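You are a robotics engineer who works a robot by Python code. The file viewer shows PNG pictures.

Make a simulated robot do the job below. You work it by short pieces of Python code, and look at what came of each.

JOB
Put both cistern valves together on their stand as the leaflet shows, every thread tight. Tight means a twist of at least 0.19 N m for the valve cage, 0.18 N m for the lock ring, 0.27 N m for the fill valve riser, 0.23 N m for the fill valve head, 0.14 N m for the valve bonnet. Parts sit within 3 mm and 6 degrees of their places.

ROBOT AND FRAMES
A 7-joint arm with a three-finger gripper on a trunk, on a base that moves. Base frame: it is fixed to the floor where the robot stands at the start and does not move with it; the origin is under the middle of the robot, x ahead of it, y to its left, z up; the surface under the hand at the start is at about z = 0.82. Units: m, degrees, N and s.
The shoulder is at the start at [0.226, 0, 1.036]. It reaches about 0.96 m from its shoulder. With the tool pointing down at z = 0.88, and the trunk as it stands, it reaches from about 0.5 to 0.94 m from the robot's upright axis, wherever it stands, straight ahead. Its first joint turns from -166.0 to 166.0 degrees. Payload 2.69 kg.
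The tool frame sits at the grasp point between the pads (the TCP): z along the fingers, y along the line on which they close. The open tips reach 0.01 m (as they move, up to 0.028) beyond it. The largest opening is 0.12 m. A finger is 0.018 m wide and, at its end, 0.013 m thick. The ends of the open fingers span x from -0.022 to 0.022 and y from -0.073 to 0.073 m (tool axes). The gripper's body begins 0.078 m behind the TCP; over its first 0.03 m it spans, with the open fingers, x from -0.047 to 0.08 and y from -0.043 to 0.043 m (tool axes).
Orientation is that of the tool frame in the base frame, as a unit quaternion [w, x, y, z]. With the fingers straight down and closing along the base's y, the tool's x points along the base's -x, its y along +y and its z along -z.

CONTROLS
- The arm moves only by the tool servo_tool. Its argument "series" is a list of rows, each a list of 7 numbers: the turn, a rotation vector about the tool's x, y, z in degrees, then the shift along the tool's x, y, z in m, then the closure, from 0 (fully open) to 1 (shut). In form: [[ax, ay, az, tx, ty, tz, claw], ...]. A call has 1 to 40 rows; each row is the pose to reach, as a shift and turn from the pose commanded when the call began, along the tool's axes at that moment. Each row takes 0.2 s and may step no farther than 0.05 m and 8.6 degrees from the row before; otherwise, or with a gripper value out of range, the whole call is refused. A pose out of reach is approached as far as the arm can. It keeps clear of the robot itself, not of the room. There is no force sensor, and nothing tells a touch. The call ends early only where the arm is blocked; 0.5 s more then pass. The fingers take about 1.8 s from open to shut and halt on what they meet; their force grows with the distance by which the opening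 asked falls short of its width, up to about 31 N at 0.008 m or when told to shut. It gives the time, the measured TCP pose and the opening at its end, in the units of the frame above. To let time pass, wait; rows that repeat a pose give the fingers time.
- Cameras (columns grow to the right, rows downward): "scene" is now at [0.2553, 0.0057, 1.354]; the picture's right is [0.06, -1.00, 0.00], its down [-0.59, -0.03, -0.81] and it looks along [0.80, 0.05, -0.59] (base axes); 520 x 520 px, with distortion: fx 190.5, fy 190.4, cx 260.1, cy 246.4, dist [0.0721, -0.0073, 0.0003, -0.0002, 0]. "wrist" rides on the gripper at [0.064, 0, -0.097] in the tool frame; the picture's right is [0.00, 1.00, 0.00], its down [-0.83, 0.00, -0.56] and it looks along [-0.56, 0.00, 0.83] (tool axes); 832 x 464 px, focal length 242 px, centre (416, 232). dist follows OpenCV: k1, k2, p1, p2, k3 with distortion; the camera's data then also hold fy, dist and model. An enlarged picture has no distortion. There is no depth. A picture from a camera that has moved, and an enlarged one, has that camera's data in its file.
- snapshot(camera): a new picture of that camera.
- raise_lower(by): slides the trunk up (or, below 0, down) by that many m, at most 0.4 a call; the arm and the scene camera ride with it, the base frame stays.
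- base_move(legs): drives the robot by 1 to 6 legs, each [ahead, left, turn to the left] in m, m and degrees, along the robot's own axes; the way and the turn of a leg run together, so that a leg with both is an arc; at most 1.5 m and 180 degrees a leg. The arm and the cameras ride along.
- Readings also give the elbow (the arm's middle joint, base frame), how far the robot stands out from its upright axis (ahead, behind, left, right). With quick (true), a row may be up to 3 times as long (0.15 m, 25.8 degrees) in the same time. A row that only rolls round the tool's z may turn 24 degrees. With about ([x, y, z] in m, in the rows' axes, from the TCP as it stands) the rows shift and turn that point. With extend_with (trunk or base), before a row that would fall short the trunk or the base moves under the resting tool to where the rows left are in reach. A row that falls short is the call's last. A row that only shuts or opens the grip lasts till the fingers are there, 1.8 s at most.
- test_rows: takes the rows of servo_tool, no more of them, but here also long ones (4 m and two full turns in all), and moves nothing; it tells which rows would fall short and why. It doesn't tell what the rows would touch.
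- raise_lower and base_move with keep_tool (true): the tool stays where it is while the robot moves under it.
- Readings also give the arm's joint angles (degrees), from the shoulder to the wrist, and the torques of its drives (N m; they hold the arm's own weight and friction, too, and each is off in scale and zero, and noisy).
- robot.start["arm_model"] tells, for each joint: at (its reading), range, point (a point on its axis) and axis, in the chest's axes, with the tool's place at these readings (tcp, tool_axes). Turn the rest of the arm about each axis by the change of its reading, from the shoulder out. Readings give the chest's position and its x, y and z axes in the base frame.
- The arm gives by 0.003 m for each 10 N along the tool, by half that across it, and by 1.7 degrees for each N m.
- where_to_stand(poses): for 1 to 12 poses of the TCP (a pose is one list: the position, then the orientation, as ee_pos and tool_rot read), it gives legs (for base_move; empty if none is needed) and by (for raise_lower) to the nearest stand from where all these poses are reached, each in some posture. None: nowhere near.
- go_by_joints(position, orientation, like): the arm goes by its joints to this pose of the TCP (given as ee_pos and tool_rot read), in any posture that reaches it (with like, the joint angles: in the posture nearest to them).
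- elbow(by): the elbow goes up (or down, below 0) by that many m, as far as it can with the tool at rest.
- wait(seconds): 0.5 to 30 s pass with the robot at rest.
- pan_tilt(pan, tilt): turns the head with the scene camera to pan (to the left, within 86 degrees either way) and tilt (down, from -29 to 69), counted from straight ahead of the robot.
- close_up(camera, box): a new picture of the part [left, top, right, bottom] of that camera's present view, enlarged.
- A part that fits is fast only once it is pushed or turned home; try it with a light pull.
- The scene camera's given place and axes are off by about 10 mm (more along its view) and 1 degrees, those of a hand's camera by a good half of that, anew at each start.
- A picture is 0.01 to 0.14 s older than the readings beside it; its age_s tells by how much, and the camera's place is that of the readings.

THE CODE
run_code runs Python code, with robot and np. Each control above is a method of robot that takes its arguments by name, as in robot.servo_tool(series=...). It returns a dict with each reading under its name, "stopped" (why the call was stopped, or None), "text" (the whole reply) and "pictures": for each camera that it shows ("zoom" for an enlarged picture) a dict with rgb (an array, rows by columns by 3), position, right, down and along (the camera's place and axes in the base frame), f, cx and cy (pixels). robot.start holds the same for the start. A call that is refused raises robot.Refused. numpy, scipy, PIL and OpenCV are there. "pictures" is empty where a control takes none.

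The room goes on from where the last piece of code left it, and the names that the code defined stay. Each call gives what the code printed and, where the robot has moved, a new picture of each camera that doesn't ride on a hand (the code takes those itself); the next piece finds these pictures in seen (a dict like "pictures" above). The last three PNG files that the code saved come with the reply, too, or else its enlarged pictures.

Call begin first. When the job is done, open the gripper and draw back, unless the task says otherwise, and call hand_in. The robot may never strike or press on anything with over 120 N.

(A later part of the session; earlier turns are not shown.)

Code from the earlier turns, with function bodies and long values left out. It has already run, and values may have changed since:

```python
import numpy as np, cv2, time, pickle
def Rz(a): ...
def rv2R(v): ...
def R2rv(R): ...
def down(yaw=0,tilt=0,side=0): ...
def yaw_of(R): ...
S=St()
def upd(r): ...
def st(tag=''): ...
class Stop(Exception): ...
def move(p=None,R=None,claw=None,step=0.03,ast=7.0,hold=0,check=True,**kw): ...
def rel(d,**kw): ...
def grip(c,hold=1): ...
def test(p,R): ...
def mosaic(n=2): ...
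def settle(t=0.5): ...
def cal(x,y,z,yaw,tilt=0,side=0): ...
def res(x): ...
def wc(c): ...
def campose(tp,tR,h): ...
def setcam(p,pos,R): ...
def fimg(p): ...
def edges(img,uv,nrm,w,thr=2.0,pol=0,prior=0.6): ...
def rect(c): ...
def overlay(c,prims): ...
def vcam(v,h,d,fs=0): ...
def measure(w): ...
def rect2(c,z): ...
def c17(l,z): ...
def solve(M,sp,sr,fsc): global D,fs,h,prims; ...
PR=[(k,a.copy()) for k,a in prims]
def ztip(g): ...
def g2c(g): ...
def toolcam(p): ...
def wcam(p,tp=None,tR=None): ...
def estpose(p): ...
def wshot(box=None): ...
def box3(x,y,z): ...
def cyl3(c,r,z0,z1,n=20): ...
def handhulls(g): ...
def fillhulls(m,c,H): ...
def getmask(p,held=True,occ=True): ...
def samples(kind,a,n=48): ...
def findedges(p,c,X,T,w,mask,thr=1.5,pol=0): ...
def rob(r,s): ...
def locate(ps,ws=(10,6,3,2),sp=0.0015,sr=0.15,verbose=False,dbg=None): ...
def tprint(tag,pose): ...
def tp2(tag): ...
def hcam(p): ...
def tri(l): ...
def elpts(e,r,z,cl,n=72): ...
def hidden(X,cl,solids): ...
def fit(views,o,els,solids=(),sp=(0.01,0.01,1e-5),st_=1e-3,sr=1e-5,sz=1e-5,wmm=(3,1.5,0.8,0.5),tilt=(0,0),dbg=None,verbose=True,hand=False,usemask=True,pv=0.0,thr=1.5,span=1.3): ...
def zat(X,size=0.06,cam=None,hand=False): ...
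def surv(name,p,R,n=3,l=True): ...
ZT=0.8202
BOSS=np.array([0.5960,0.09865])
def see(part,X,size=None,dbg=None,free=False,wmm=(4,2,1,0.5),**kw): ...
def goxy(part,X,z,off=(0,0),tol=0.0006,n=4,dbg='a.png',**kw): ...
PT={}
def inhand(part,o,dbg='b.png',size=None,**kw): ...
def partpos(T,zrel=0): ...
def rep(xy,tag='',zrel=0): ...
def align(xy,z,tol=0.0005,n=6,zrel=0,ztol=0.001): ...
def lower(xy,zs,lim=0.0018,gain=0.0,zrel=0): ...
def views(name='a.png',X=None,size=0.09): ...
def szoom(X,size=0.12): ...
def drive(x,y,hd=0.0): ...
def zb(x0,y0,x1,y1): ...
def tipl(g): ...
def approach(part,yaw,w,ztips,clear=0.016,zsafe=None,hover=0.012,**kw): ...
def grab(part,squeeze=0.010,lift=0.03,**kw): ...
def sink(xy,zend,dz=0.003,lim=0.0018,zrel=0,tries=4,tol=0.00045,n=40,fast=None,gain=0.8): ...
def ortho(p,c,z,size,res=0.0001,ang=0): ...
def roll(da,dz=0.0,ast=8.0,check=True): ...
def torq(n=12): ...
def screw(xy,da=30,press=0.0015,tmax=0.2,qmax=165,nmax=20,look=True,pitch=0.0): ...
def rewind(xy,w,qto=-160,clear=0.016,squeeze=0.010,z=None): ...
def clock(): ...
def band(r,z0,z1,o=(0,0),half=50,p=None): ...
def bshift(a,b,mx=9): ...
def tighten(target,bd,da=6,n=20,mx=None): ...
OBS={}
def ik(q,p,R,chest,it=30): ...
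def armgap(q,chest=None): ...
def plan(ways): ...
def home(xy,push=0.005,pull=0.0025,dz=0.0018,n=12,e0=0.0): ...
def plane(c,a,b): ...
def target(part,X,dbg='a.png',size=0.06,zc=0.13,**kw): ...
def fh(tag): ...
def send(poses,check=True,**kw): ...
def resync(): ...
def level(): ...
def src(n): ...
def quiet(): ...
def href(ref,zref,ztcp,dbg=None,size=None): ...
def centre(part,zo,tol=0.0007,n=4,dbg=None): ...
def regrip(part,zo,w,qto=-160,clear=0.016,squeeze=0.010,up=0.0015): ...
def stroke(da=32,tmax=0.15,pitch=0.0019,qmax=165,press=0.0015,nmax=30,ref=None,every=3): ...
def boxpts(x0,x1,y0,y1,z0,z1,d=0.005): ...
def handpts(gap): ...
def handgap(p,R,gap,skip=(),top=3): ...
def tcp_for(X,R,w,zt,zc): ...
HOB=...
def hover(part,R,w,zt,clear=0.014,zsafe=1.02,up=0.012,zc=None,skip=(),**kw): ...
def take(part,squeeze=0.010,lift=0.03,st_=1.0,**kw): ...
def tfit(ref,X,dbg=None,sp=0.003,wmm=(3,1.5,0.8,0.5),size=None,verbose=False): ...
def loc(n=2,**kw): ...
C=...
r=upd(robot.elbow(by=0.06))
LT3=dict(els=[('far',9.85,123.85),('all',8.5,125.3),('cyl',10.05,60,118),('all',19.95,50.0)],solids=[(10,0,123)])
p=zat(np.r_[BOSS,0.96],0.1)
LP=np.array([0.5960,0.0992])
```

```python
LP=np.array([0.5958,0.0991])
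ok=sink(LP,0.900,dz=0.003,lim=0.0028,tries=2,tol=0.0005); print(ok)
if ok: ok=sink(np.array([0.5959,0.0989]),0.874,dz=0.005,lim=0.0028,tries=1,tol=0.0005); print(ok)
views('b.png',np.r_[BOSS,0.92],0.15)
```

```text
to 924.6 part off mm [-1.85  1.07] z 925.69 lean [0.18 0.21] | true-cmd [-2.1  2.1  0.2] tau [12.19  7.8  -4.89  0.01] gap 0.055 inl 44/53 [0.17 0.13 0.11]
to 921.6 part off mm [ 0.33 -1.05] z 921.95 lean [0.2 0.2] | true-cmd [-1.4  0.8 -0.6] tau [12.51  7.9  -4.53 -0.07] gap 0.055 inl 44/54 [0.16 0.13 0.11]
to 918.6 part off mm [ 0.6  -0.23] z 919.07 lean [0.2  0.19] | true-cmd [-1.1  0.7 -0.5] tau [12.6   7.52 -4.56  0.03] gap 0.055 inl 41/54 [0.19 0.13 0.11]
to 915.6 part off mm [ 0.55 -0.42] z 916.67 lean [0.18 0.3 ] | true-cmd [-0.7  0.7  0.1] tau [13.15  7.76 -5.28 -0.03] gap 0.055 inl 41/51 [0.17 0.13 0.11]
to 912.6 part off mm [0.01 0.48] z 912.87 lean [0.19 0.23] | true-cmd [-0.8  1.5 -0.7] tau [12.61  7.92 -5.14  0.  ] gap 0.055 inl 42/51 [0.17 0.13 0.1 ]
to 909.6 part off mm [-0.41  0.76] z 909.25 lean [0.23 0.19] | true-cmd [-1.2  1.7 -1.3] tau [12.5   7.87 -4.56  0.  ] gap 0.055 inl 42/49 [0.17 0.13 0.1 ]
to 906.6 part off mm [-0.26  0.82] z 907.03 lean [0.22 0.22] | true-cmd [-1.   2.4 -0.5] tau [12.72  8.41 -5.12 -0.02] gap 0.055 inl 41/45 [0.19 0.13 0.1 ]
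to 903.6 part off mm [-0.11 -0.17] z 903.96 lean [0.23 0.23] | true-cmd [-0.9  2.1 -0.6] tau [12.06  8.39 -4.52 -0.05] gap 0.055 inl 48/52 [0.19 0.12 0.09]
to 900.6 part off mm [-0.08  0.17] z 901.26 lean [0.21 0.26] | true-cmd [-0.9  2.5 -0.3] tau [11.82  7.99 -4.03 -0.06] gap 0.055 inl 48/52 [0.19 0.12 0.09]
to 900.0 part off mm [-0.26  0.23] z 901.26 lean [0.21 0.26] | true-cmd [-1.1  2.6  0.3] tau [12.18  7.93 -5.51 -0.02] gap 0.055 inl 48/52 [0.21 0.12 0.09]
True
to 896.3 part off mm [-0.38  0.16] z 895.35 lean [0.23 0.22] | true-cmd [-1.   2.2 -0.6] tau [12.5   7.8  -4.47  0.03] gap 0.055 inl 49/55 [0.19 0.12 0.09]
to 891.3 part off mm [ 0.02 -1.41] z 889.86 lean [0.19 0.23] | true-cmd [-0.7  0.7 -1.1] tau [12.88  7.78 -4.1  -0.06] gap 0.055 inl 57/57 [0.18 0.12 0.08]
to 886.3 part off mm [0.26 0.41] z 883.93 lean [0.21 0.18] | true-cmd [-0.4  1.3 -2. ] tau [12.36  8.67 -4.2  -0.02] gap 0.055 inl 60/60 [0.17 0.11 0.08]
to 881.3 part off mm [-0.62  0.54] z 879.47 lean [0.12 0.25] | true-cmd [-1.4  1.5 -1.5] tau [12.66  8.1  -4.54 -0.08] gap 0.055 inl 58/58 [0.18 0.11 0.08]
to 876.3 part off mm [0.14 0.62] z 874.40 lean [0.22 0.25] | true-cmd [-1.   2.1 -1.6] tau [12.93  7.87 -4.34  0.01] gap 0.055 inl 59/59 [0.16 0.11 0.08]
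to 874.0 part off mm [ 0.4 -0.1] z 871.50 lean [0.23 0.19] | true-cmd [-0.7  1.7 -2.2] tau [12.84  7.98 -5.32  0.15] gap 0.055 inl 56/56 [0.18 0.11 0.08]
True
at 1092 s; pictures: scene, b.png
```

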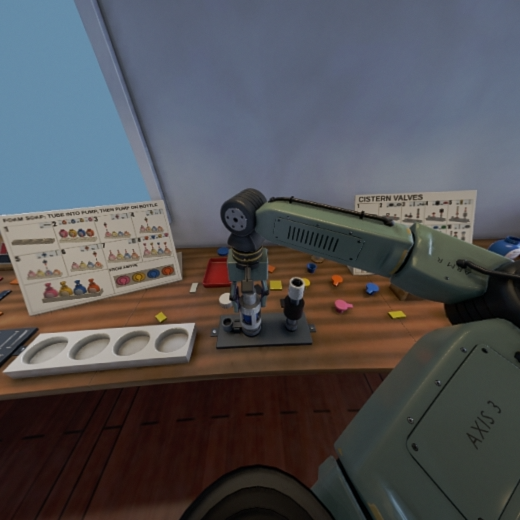

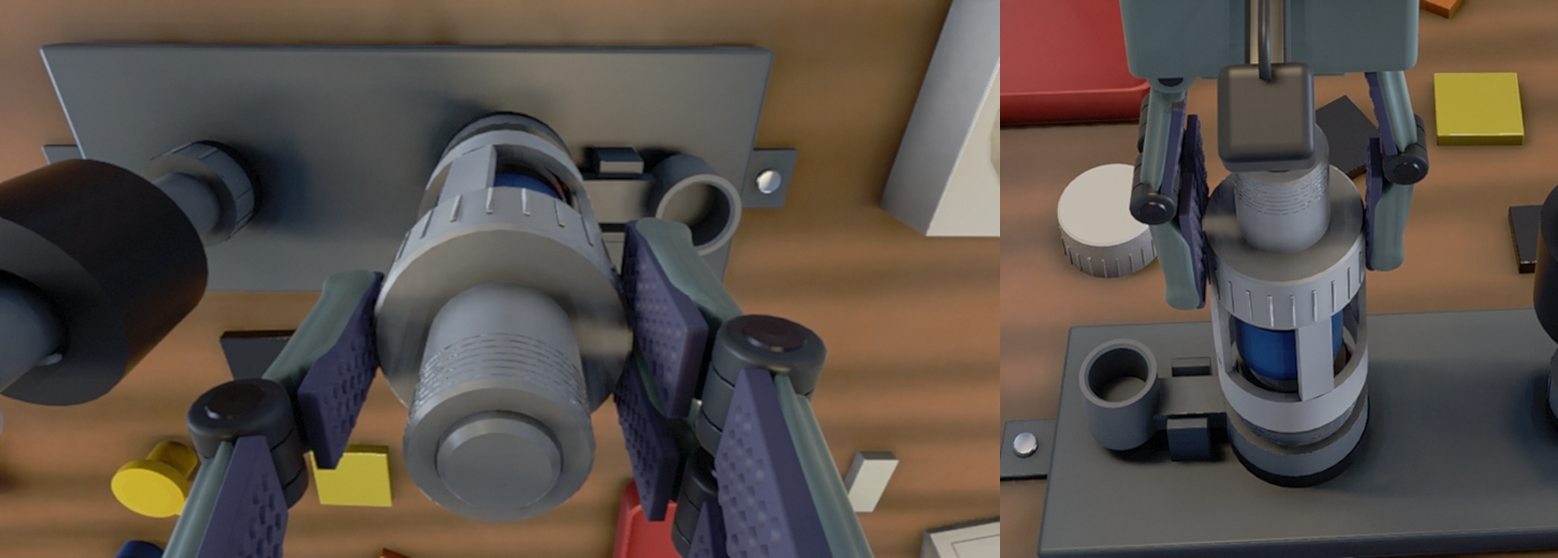

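```python
print(min((handgap(np.r_[BOSS,0.945],down(y),0.074,skip=('lift',),top=1)[0],y) for y in range(0,360,10)), armgap(S.q))
ok=sink(BOSS+[0,0.0002],0.853,dz=0.002,lim=0.0035,tries=1,tol=0.0004); print(ok)
views('b.png',np.r_[BOSS,0.87],0.1)
```

```text
((0.013, 'cam', 'fill'), 100) (0.084, 'wrist', 'flush')
to 869.5 part off mm [ 0.26 -0.21] z 869.39 lean [0.18 0.24] | true-cmd [-0.9  1.7 -2.3] tau [12.21  7.6  -4.07 -0.14] gap 0.055 inl 55/57 [0.16 0.11 0.08]
to 867.5 part off mm [ 0.53 -0.27] z 868.37 lean [0.22 0.21] | true-cmd [-0.5  1.5 -1.3] tau [12.61  7.81 -4.17  0.03] gap 0.055 inl 56/58 [0.16 0.11 0.08]
to 865.5 part off mm [-0.44 -0.22] z 866.18 lean [0.15 0.22] | true-cmd [-1.2  1.6 -1.5] tau [12.41  7.9  -4.1  -0.04] gap 0.055 inl 59/62 [0.16 0.11 0.08]
to 863.5 part off mm [ 0.67 -0.65] z 864.34 lean [0.21 0.2 ] | true-cmd [-0.3  1.2 -1.4] tau [13.58  8.12 -4.86  0.03] gap 0.055 inl 58/62 [0.16 0.11 0.08]
to 861.5 part off mm [ 0.19 -0.24] z 861.97 lean [0.11 0.19] | true-cmd [-0.4  1.  -1.7] tau [13.19  7.25 -4.11 -0.09] gap 0.055 inl 60/63 [0.15 0.1  0.07]
to 859.5 part off mm [ 0.16 -0.24] z 861.99 lean [0.12 0.2 ] | true-cmd [-0.5  1.   0.3] tau [11.43  5.51 -3.32  0.01] gap 0.055 inl 58/62 [0.15 0.11 0.07]
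to 857.5 part off mm [ 0.1  -0.33] z 862.01 lean [0.09 0.16] | true-cmd [-0.6  0.9  2.3] tau [10.34  4.26 -1.99 -0.04] gap 0.055 inl 59/61 [0.16 0.11 0.07]
to 861.7 part off mm [ 0.08 -0.34] z 862.04 lean [0.11 0.16] | true-cmd [-0.5  0.6 -1.9] tau [12.45  7.64 -3.89 -0.02] gap 0.055 inl 61/64 [0.16 0.11 0.07]
to 859.7 part off mm [ 0.08 -0.34] z 862.03 lean [0.1  0.16] | true-cmd [-0.5  0.6  0.1] tau [12.31  5.96 -3.04  0.  ] gap 0.055 inl 58/62 [0.16 0.11 0.07]
to 857.7 part off mm [ 0.02 -0.34] z 862.00 lean [0.05 0.16] | true-cmd [-0.6  0.5  2.1] tau [10.81  4.14 -2.3   0.03] gap 0.055 inl 61/63 [0.16 0.11 0.07]
  held up at 862.0
False
at 1097 s; pictures: scene, b.png
```

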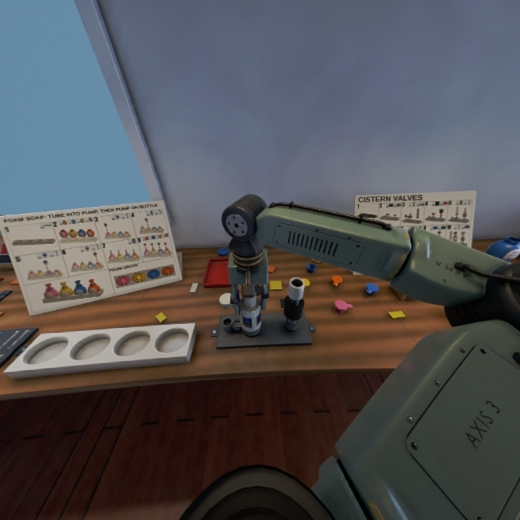

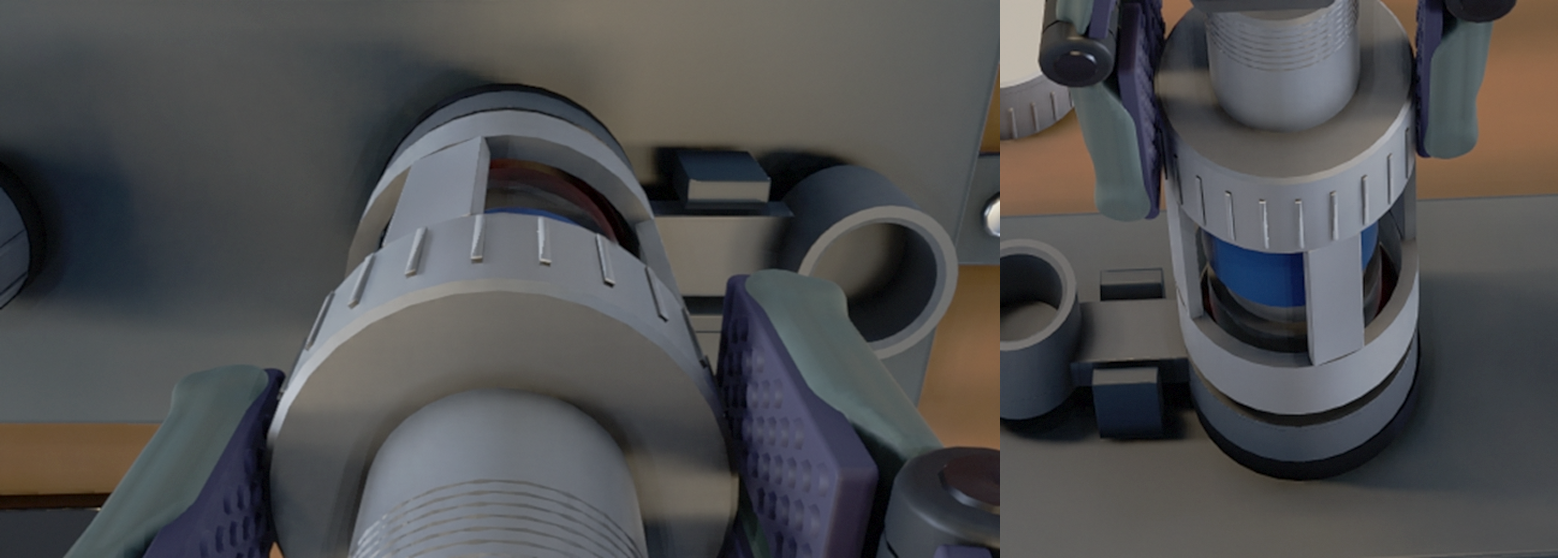

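```python
code='''
def stroke2(da=25,tmax=0.13,pitch=0.0019,qmax=165,press=0.0015,nmax=30,every=3):
    if press: rel([0,0,-press])
    for i in range(nmax):
        a=min(da,qmax-S.q[6])
        if a<4: return 'end'
        move(S.cp-[0,0,pitch*a/360],Rz(-a)@S.cR,ast=8.0); S.turned+=a; t1=S.tau[6]-S.t0
        t=torq(2)[0]; tq=(2*(t[6]-S.t0)+t1)/3; s=''
        if i%every==every-1:
            T=loc(); b,ax=partpos(T); s='part %s lean %s true-cmd %s %d/%d'%(np.round(b*1e3,2),np.round(np.degrees(ax[:2]),1),np.round((T[0]-S.cp)*1e3,1),S.info['inl'],S.info['n'])
        print('turned %d q7 %.0f tq %.2f (%.2f)'%(S.turned,S.q[6],tq,t1),'tau',np.round(t[1:4],1),s)
        if abs(tq)>tmax: return 'torque'
    return 'steps'
'''
open('lib24.py','w').write(code); exec(code)
S.turned=0; rel([0,0,0.0015])
print(stroke2(da=20,press=0,every=1,tmax=0.2))
views('b.png',np.r_[BOSS,0.87],0.1)
```

```text
turned 20 q7 84 tq 0.14 (0.18) tau [12.2  6.7 -4.4] part [593.85  99.53 863.02] lean [0.2 0.2] true-cmd [-2.7  1.7  1.7] 65/67
turned 40 q7 104 tq 0.03 (0.04) tau [12.4  6.8 -3.4] part [596.69  99.89 862.79] lean [0.1 0.1] true-cmd [-0.1  2.2  1.6] 52/52
turned 60 q7 123 tq 0.07 (0.07) tau [12.3  6.6 -3.2] part [594.99  99.01 868.12] lean [0.2 0.1] true-cmd [-1.6  1.5  7. ] 76/76
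turned 80 q7 143 tq 0.11 (0.11) tau [12.4  5.9 -3.6] part [594.66  99.81 863.33] lean [0.2 0.1] true-cmd [-1.9  2.4  2.3] 82/108
turned 100 q7 162 tq 0.03 (-0.01) tau [11.9  6.  -2.8] part [594.81  99.88 863.34] lean [0.1 0. ] true-cmd [-1.8  2.5  2.5] 97/131
end
at 1105 s; pictures: scene, b.png
```

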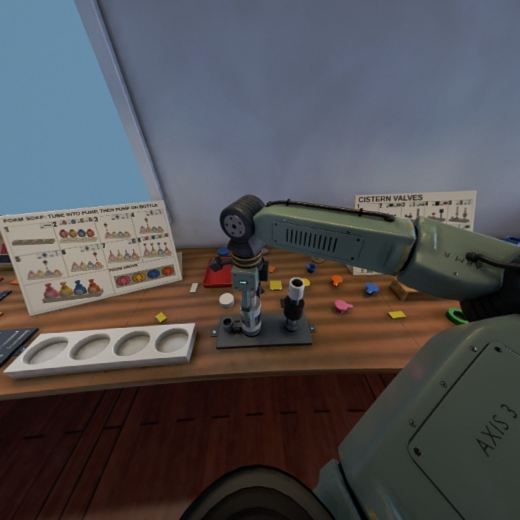

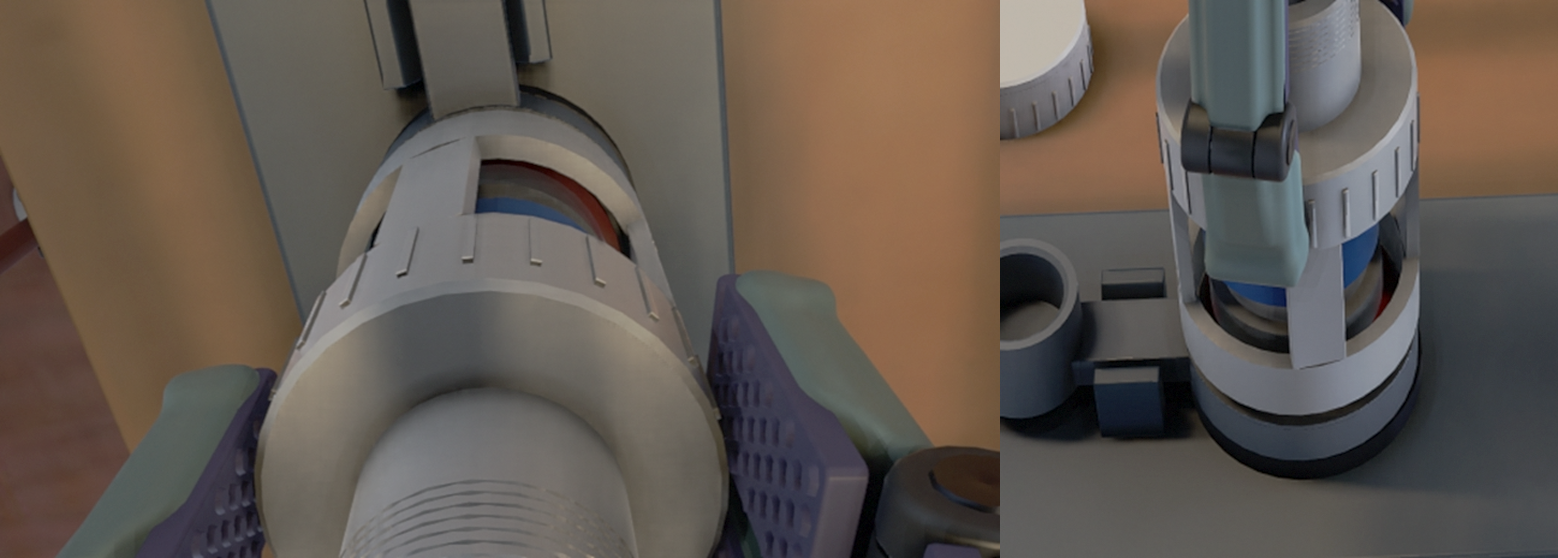

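```python
code='''
def prog(dbg=None):
    "how far the lift tube's top stands out of the cage's neck"
    o=S.ho.copy(); p=zat(o+[0,0,0.122],0.05,hand=True)
    a=fit([p],o+[0,0,0.1177],[('far',16.0,-0.9),('near',15.0,0)],solids=[(10,0,S.out*1e3)],sp=(0.002,0.002,0.002),hand=True,verbose=False,wmm=(1.2,0.8,0.5,0.4),thr=0.8)
    b=fit([p],o+[0,0,0.1177+S.out],[('all',8.5,0),('far',9.95,-1.45)],sp=(0.002,0.002,0.003),hand=True,verbose=False,wmm=(1.2,0.8,0.5,0.4),dbg=dbg,thr=0.8,span=2.2)
    S.out=b['o'][2]-(o[2]+0.1177)
    print('   tube out %.2f (by neck fit %.2f)'%(S.out*1e3,(b['o'][2]-a['o'][2])*1e3),'tube',np.round(b['o']*1e3,2),'%d/%d'%(b['inl'],b['n']),'neck',np.round(a['o']*1e3,2),'%d/%d'%(a['inl'],a['n']))
'''
open('lib25.py','w').write(code); exec(code)
S.out=0.013
C['solids']=[(15.8,80,116),(27.6,64,82),(10,117,135)]; C['els']=[('far',16.0,116.8),('near',27.92,0),('near',28.0,83.0),('far',27.97,83.0),('cyl',16,88,98)]
f=inhand(C,S.ho,tilt=tuple(S.ht),st_=0.5,dbg='b.png')
prog('a.png')
```

```text
fit o [  0.41  -0.06 -92.12] sd [0.06 0.08 0.07] tilt [-0.32 -0.01] [0.05 0.04] inl 94/101 med 0.047
    [('far', 16.0, 116.8, 22, 23), ('near', 27.92, 0.0, 20, 22), ('near', 28.0, 83.0, 17, 17), ('far', 27.97, 83.0, 7, 7), ('cyl', 16.0, 88.0, 28, 32)]
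   tube out 13.52 (by neck fit 13.77) tube [-0.27  0.69 39.1 ] 96/110 neck [ 0.56  0.58 25.33] 50/53
at 1105 s; pictures: b.png, a.png
```

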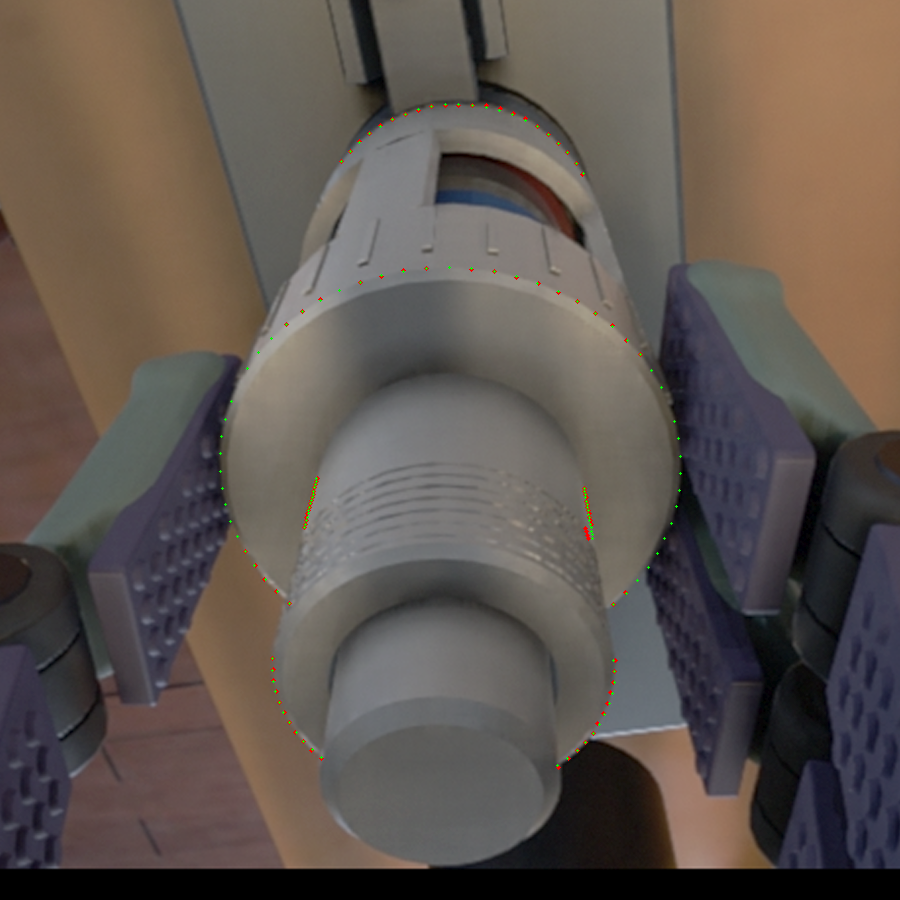

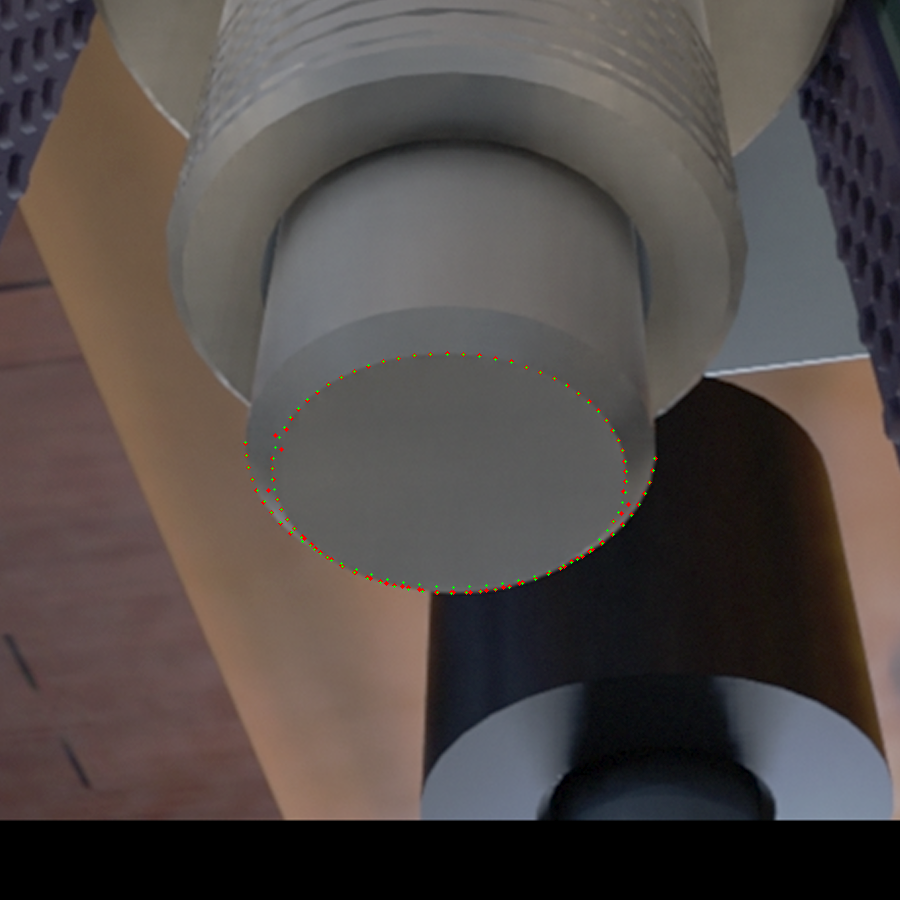

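```python
def regrip(part,zo,w,qto=-162,clear=0.016,squeeze=0.010,up=0.0015):
    rel([0,0,up]); grip(g2c(w+clear)); move(R=down(yaw_of(S.cR))); roll(S.q[6]-qto); settle()
    centre(part,zo); grip(g2c(max(0,w-squeeze))); print('regrip gap',S.gap,'q7',S.q[6])
regrip(C,-0.092,0.056,clear=0.014)
f=inhand(C,[0,0,-0.092],st_=0.5,sp=(0.003,0.003,0.003),dbg=None); prog()
print(stroke2(da=25,press=0.0012,every=99,tmax=0.16)); prog('a.png')
```

```text
centre [ -0.29   0.44 -91.29] 114 127
regrip gap 0.055 q7 -156.8
fit o [ -0.23   0.11 -91.35] sd [0.07 0.09 0.07] tilt [ 0.1  -0.22] [0.05 0.05] inl 93/103 med 0.032
    [('far', 16.0, 116.8, 20, 23), ('near', 27.92, 0.0, 17, 22), ('near', 28.0, 83.0, 20, 20), ('far', 27.97, 83.0, 4, 6), ('cyl', 16.0, 88.0, 32, 32)]
   tube out 13.60 (by neck fit 13.78) tube [-1.17 -0.36 39.96] 95/110 neck [-0.51 -0.06 26.17] 51/52
turned 125 q7 -133 tq 0.04 (0.01) tau [12.2  6.3 -2.4] 
turned 150 q7 -109 tq 0.04 (0.10) tau [12.6  6.7 -2.7] 
turned 175 q7 -85 tq 0.05 (0.12) tau [13.3  7.9 -4.4] 
turned 200 q7 -60 tq 0.03 (0.01) tau [12.8  6.9 -4.6] 
turned 225 q7 -35 tq 0.05 (0.07) tau [12.7  6.9 -4.3] 
turned 250 q7 -10 tq 0.01 (0.09) tau [12.6  6.7 -3.6] 
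turned 275 q7 14 tq 0.07 (0.06) tau [12.   6.5 -2.6] 
turned 300 q7 40 tq 0.06 (0.10) tau [12.6  6.8 -1.7] 
turned 325 q7 65 tq 0.05 (0.05) tau [13.   6.7 -2.5] 
turned 350 q7 90 tq 0.05 (0.03) tau [12.   7.  -2.9] 
turned 375 q7 115 tq 0.04 (0.00) tau [12.6  7.8 -3.3] 
turned 400 q7 139 tq 0.04 (0.04) tau [12.9  7.8 -3.3] 
turned 425 q7 164 tq 0.06 (0.01) tau [12.2  7.7 -3.2] 
end
   tube out 15.33 (by neck fit 15.49) tube [-0.83 -0.05 41.68] 96/111 neck [-0.19 -0.07 26.2 ] 51/52
at 1141 s; pictures: scene, a.png
```

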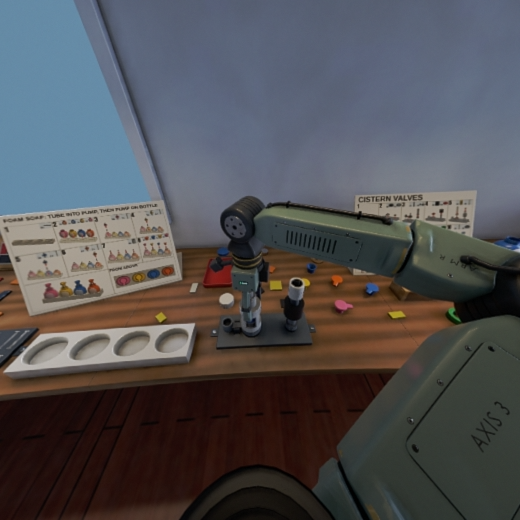

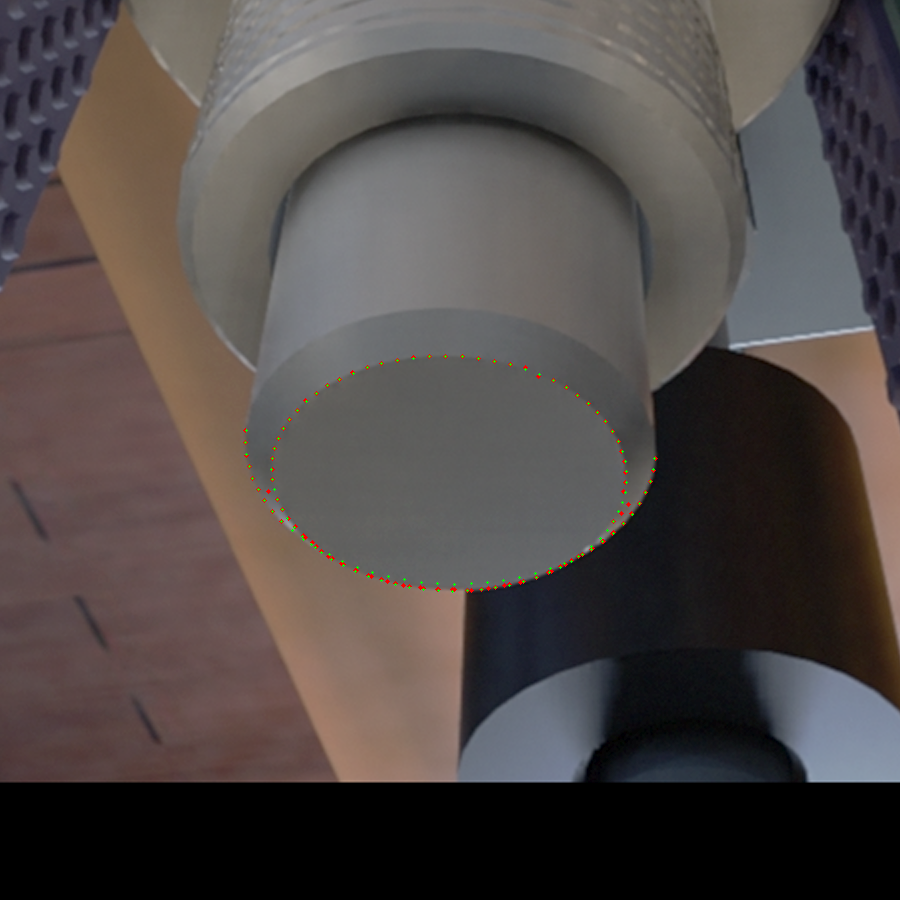

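```python
for k in range(4):
    regrip(C,-0.092,0.056,clear=0.014)
    f=inhand(C,[0,0,-0.092],st_=0.5,sp=(0.003,0.003,0.003),dbg=None,verbose=False)
    r=stroke2(da=20,press=0.0012,every=99,tmax=0.14); print(r); S.out+=0.001; prog()
    if r!='end': break
views('b.png',np.r_[BOSS,0.87],0.1)
```

```text
centre [  0.57  -0.74 -91.71] 109 121
  centre [ -0.25   0.75 -92.96] 106 122
  centre [ -1.04  -0.05 -91.95] 111 123
  centre [ -0.44  -0.84 -91.86] 112 122
regrip gap 0.055 q7 -157.8
turned 445 q7 -139 tq 0.04 (0.09) tau [13.3  6.9 -3.6] 
turned 465 q7 -120 tq 0.09 (0.12) tau [13.1  6.7 -3.6] 
turned 485 q7 -101 tq 0.01 (-0.08) tau [12.4  6.9 -3.6] 
turned 505 q7 -81 tq 0.05 (0.01) tau [12.8  7.1 -3.8] 
turned 525 q7 -61 tq 0.00 (-0.01) tau [12.9  6.6 -3.6] 
turned 545 q7 -41 tq 0.05 (0.06) tau [12.5  6.8 -3.8] 
turned 565 q7 -21 tq 0.10 (0.19) tau [12.5  6.5 -3.6] 
turned 585 q7 -1 tq 0.04 (0.07) tau [12.3  6.5 -2.5] 
turned 605 q7 19 tq 0.04 (0.00) tau [12.7  7.9 -3.5] 
turned 625 q7 39 tq 0.03 (0.07) tau [12.5  7.8 -2.5] 
turned 645 q7 58 tq 0.06 (0.08) tau [12.3  6.8 -3. ] 
turned 665 q7 78 tq 0.12 (0.15) tau [12.1  5.9 -2.2] 
turned 685 q7 99 tq 0.08 (0.11) tau [11.9  7.4 -3.5] 
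turned 705 q7 119 tq 0.01 (-0.05) tau [12.1  7.4 -3.8] 
turned 725 q7 139 tq 0.07 (0.10) tau [12.1  7.  -3.1] 
turned 745 q7 158 tq 0.06 (0.06) tau [12.1  7.4 -4. ] 
turned 752 q7 164 tq 0.06 (0.07) tau [12.   7.5 -3.3] 
end
   tube out 17.08 (by neck fit 17.31) tube [-0.85  0.37 42.79] 95/111 neck [-0.26  0.43 25.49] 50/53
  centre [ -0.23  -0.05 -91.87] 110 122
regrip gap 0.0548 q7 -156.2
turned 772 q7 -137 tq 0.05 (0.03) tau [12.3  7.4 -3. ] 
turned 792 q7 -118 tq 0.03 (0.08) tau [12.8  8.1 -4.1] 
turned 812 q7 -100 tq 0.01 (0.12) tau [12.7  8.1 -4.4] 
turned 832 q7 -80 tq 0.08 (0.06) tau [12.1  7.6 -3.4] 
turned 852 q7 -60 tq 0.04 (0.07) tau [12.2  6.6 -2.7] 
turned 872 q7 -40 tq -0.01 (-0.01) tau [12.9  7.6 -4.4] 
turned 892 q7 -20 tq 0.11 (0.10) tau [12.9  7.5 -2.9] 
turned 912 q7 -0 tq 0.03 (0.04) tau [13.3  8.1 -3.8] 
turned 932 q7 20 tq 0.08 (0.02) tau [13.2  7.8 -2.9] 
turned 952 q7 40 tq 0.11 (0.07) tau [12.7  6.9 -2.5] 
turned 972 q7 59 tq 0.06 (0.04) tau [12.7  8.6 -3.7] 
turned 992 q7 80 tq 0.04 (0.11) tau [12.6  7.7 -2.9] 
turned 1012 q7 100 tq 0.07 (0.09) tau [12.2  8.2 -2.9] 
turned 1032 q7 120 tq 0.06 (0.04) tau [12.5  6.8 -2.6] 
turned 1052 q7 140 tq 0.06 (0.08) tau [12.3  7.3 -2.5] 
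turned 1072 q7 158 tq 0.34 (0.25) tau [12.6  7.7 -3.8] 
torque
   tube out 18.91 (by neck fit 19.21) tube [-0.62 -0.01 44.76] 95/111 neck [ 0.07 -0.01 25.55] 46/51
at 1219 s; pictures: scene, b.png
```

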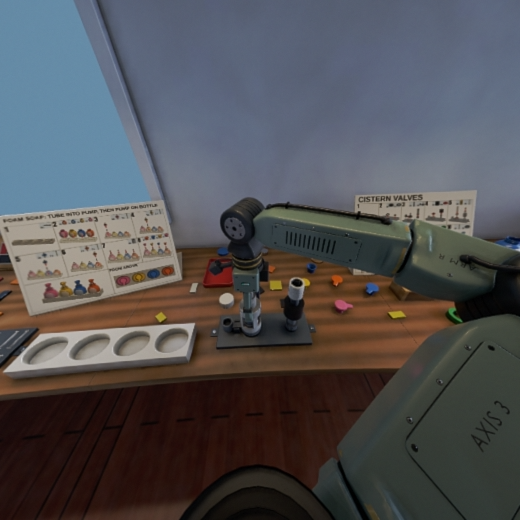

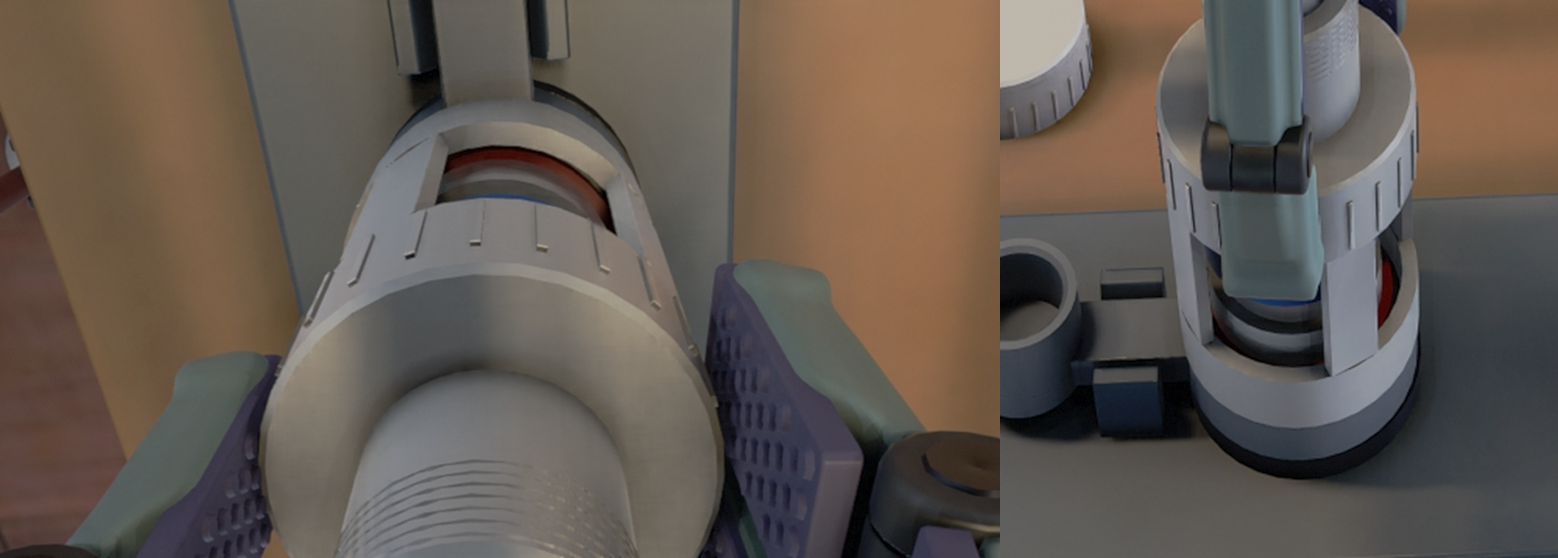

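```python
t=torq(8); print('now',t[0][6]-S.t0,t[1][6],S.q[6])
a,p0=band(0.028,-0.026,-0.013,half=35)
for k in range(3):
    move(R=Rz(-1.2)@S.cR); T=[S.tau[6]-S.t0]
    for j in range(5): upd(robot.servo_tool(series=[[0,0,0,0,0,0,S.claw]])); T.append(S.tau[6]-S.t0)
    b,p=band(0.028,-0.026,-0.013,half=35); print('q7',S.q[6],np.round(T,2),'mean %.3f'%np.mean(T),'slip',bshift(a,b,4),'yaw lag %.2f'%R2rv(S.R@S.cR.T)[2])
    if np.mean(T)>0.33: break
quiet()
```

```text
now 0.32624999999999993 0.04181432170919433 158.2
q7 159.2 [0.43 0.39 0.36 0.38 0.32 0.39] mean 0.378 slip (0.0, np.float64(0.9908027237515236)) yaw lag 0.30
at 1223 s; pictures: scene, x.png
```

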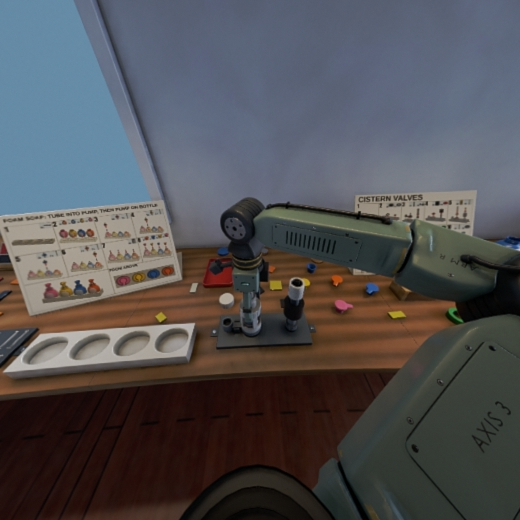

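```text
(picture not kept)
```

```python
rel([0,0,0.0015]); move(R=Rz(0.8)@S.cR); grip(g2c(0.075)); S.held=[]
move([S.cp[0],S.cp[1],1.07],step=0.015); move(R=down(4)); settle(); resync()
S.occ+= [cyl3(BOSS,0.029,0.856,0.941),cyl3(BOSS,0.017,0.94,0.975)]
HOB['cage']=(BOSS,0.0287,0.94); HOB['neck']=(BOSS,0.0162,0.974)
views('b.png',np.r_[BOSS,0.93],0.16)
drive(0.0,0.42,0)
print(PR[5] if 'PR' in globals() else None)
BN=PT['bonnet']=dict(o=np.array([0.6933,0.1882,ZT]),els=[('far',22.6,21.8),('near',22.6,0)])
for yw in (4,-30,-50): print(yw,handgap(np.array([0.6933,0.1882,0.853]),down(yw),0.062))
plan([([0.6933,0.1882,1.05],down(-30)),([0.6933,0.1882,0.853],down(-30))])
```

```text
base [0.0077, 0.4238, -0.2] stop None tcp [0.5889 0.449  1.0686] yaw 2.4 [0.631, 0.306, 0.306, 0.334]
('circ', array([0.6933, 0.1882, 0.8425, 0.0229]))
4 [(0.0413, 'cam', 'cage'), (0.0538, 'cam', 'neck'), (0.0564, 'body', 'cage')]
-30 [(0.0495, 'knuckle1', 'cage'), (0.0524, 'link1', 'cage'), (0.0553, 'body', 'cage')]
-50 [(0.0504, 'knuckle1', 'cage'), (0.0525, 'link1', 'cage'), (0.0594, 'tip1', 'cage')]
  at [0.693 0.188 1.05 ] q [  71.  104.  -68.   86.  104. -113.   51.] err 0.000 gap (0.149, 'fore', 'flush')
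  at [0.693 0.188 0.853] q [ 76.  89. -82.  99.  90. -99.  53.] err 0.000 gap (0.024, 'fore', 'flush')
  worst (0.024, 'fore', 'flush')
at 1235 s; pictures: scene, b.png
```

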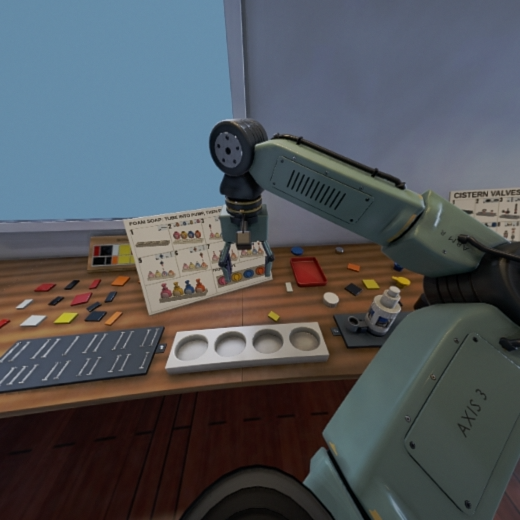

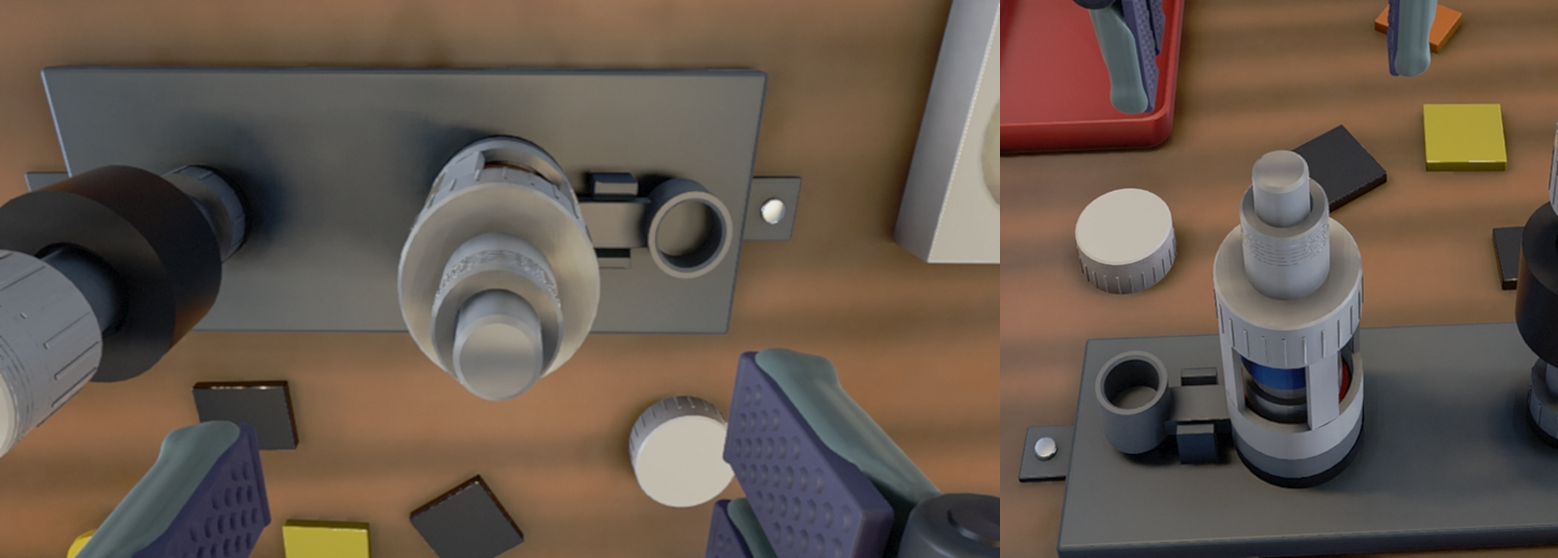

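```python
OBS['flush']=(BOSS,0.017,0.993); OBS['cagebody']=(BOSS,0.029,0.941)
drive(0.0,0.52,0)
plan([([0.66,0.25,1.03],down(-20)),([0.6933,0.1882,0.97],down(-20)),([0.6933,0.1882,0.853],down(-20))])
grip(g2c(0.064))
a=surv('n1',[0.66,0.26,1.03],down(-20),l=False); b=surv('n2',[0.6933,0.20,0.95],down(-20),l=False)
print(armgap(S.q))
f=fit([a,b],BN['o'],[('far',22.6,21.8),('near',22.6,0),('near',22.0,22.5)],sr=0.001,sz=[0.002,1e-5,0.002],pv=0.0007,dbg='a.png',wmm=(3,2,1,0.5))
```

```text
base [-0.0049, 0.5139, -0.1] stop None tcp [0.5811 0.5461 1.0692] yaw 2.5 [0.631, 0.306, 0.306, 0.334]
  at [0.66 0.25 1.03] q [  76.  100.  -66.   90.  101. -114.   38.] err 0.000 gap (0.166, 'fore', 'flush')
  at [0.693 0.188 0.97 ] q [  74.   96.  -72.   80.   93. -109.   27.] err 0.000 gap (0.119, 'fore', 'flush')
  at [0.693 0.188 0.853] q [  77.   87.  -79.   86.   86. -101.   28.] err 0.000 gap (0.043, 'fore', 'flush')
  worst (0.043, 'fore', 'flush')
[  79.   108.7  -73.5   91.   109.8 -105.3   37.4] [0.323, 0.192, 1.1608]
[ 76.7 102.4 -81.6  83.7 101.6 -99.7  28.8] [0.3373, 0.1835, 1.1171]
(0.125, 'wrist', 'flush')
fit o [693.02 188.59 820.2 ] sd [0.52 0.52 0.  ] tilt [0. 0.] [0. 0.] inl 159/186 med 0.065
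    [('far', 22.76, 23.42, 76, 78), ('near', 22.54, 0.0, 31, 52), ('near', 22.87, 23.38, 52, 56)]
at 1241 s; pictures: scene, a.png
```

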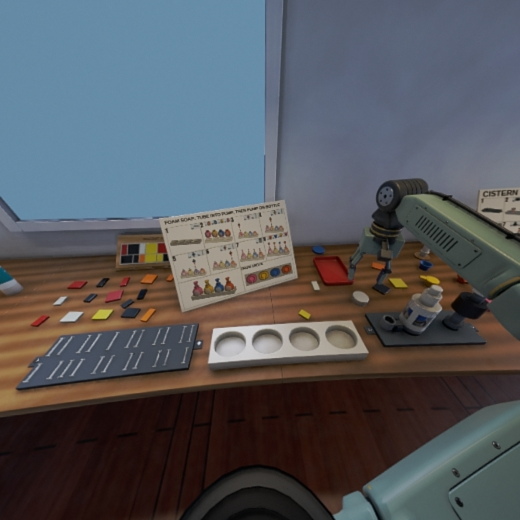

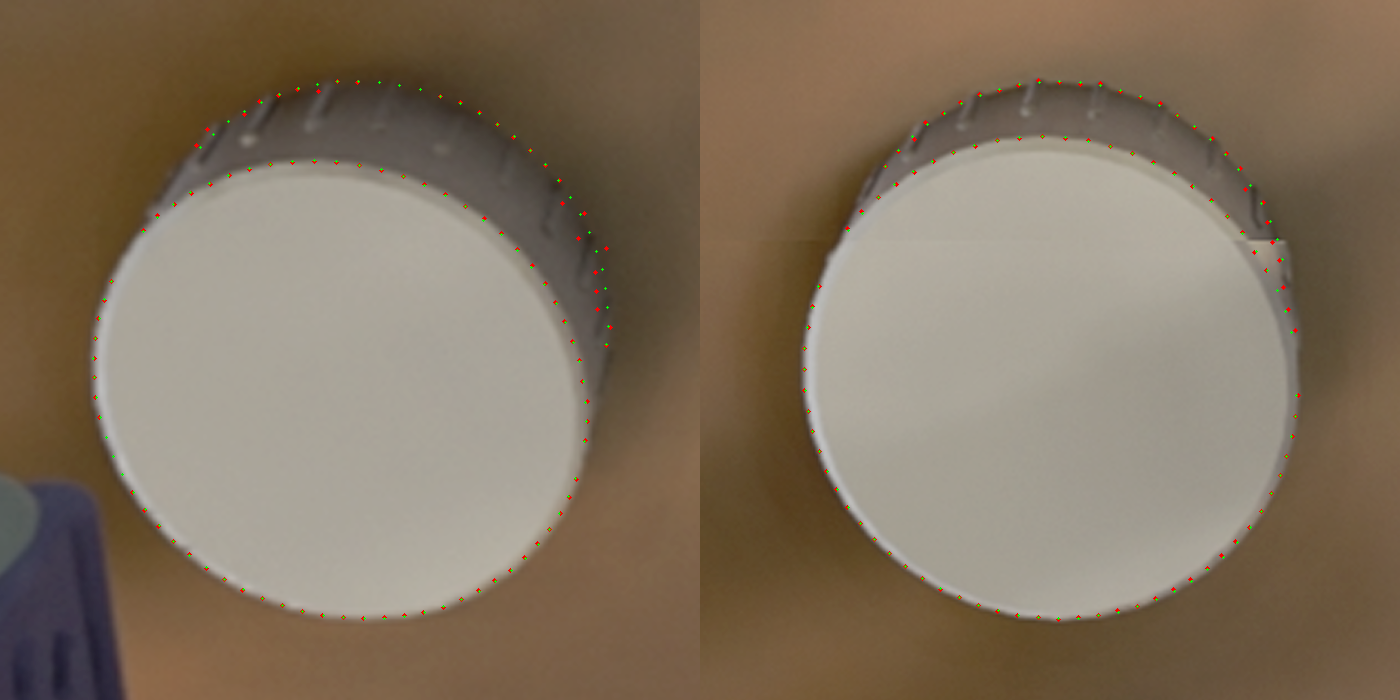

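```python
BN.update(o=f['o'].copy(),els=[('far',22.78,23.4),('near',22.7,0),('near',22.8,23.4)],solids=[(22.4,0,22.5)])
hover(BN,down(-20),0.0456,0.005,clear=0.016,zsafe=0.92)
print(armgap(S.q))
f=take(BN,st_=1.5)
```

```text
hand gap [(0.0523, 'knuckle1', 'cage'), (0.0527, 'body', 'cage'), (0.0557, 'link1', 'cage')]
  at [0.693 0.189 0.92 ] q [ 77. 100. -84.  83.  99. -98.  27.] err 0.000 gap (0.099, 'wrist', 'flush')
  at [0.693 0.189 0.854] q [ 78.  95. -88.  86.  95. -93.  28.] err 0.000 gap (0.058, 'fore', 'flush')
  worst (0.058, 'fore', 'flush')
fit o [692.12 188.41 820.2 ] sd [0.04 0.03 0.  ] tilt [0. 0.] [0. 0.] inl 80/92 med 0.038
    [('far', 22.62, 23.4, 43, 43), ('near', 22.41, 0.0, 15, 25), ('near', 22.64, 23.4, 22, 24)]
  offset mm [-0.89 -0.68 -0.5 ]
q [ 77.6  97.3 -85.7  85.2  96.8 -95.   28.1]
(0.083, 'fore', 'flush')
fit o [692.28 188.97 820.2 ] sd [0.05 0.04 0.  ] tilt [0. 0.] [0. 0.] inl 76/94 med 0.052
    [('far', 22.33, 23.4, 34, 43), ('near', 22.23, 0.0, 19, 26), ('near', 22.66, 23.4, 23, 25)]
  offset mm [-0.61  0.17 -2.  ]
fit o [692.08 188.92 820.2 ] sd [0.05 0.04 0.  ] tilt [0. 0.] [0. 0.] inl 78/94 med 0.045
    [('far', 22.39, 23.4, 37, 43), ('near', 22.23, 0.0, 17, 25), ('near', 22.64, 23.4, 24, 26)]
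  offset mm [ 0.36  0.17 -0.3 ]
expected in hand [  0.39   0.35 -33.6 ] [ 0.11 -0.19]
gap 0.045
 t=1247 p [0.6923 0.1883 0.8831] yaw -20.1 err mm [-0.1 -0.5  0.9] deg [-0.09  0.13 -0.15] gap 0.0450 q [ 77.9  96.8 -85.6  85.2  96.4 -95.1  27.8] stop None
fit o [  1.6    0.12 -35.47] sd [0.07 0.06 0.1 ] tilt [-0.18 -0.73] [0.17 0.11] inl 67/74 med 0.042
    [('far', 22.78, 23.4, 23, 26), ('near', 22.7, 0.0, 23, 26), ('near', 22.8, 23.4, 21, 22)]
at 1247 s; pictures: scene, a.png, b.png
```

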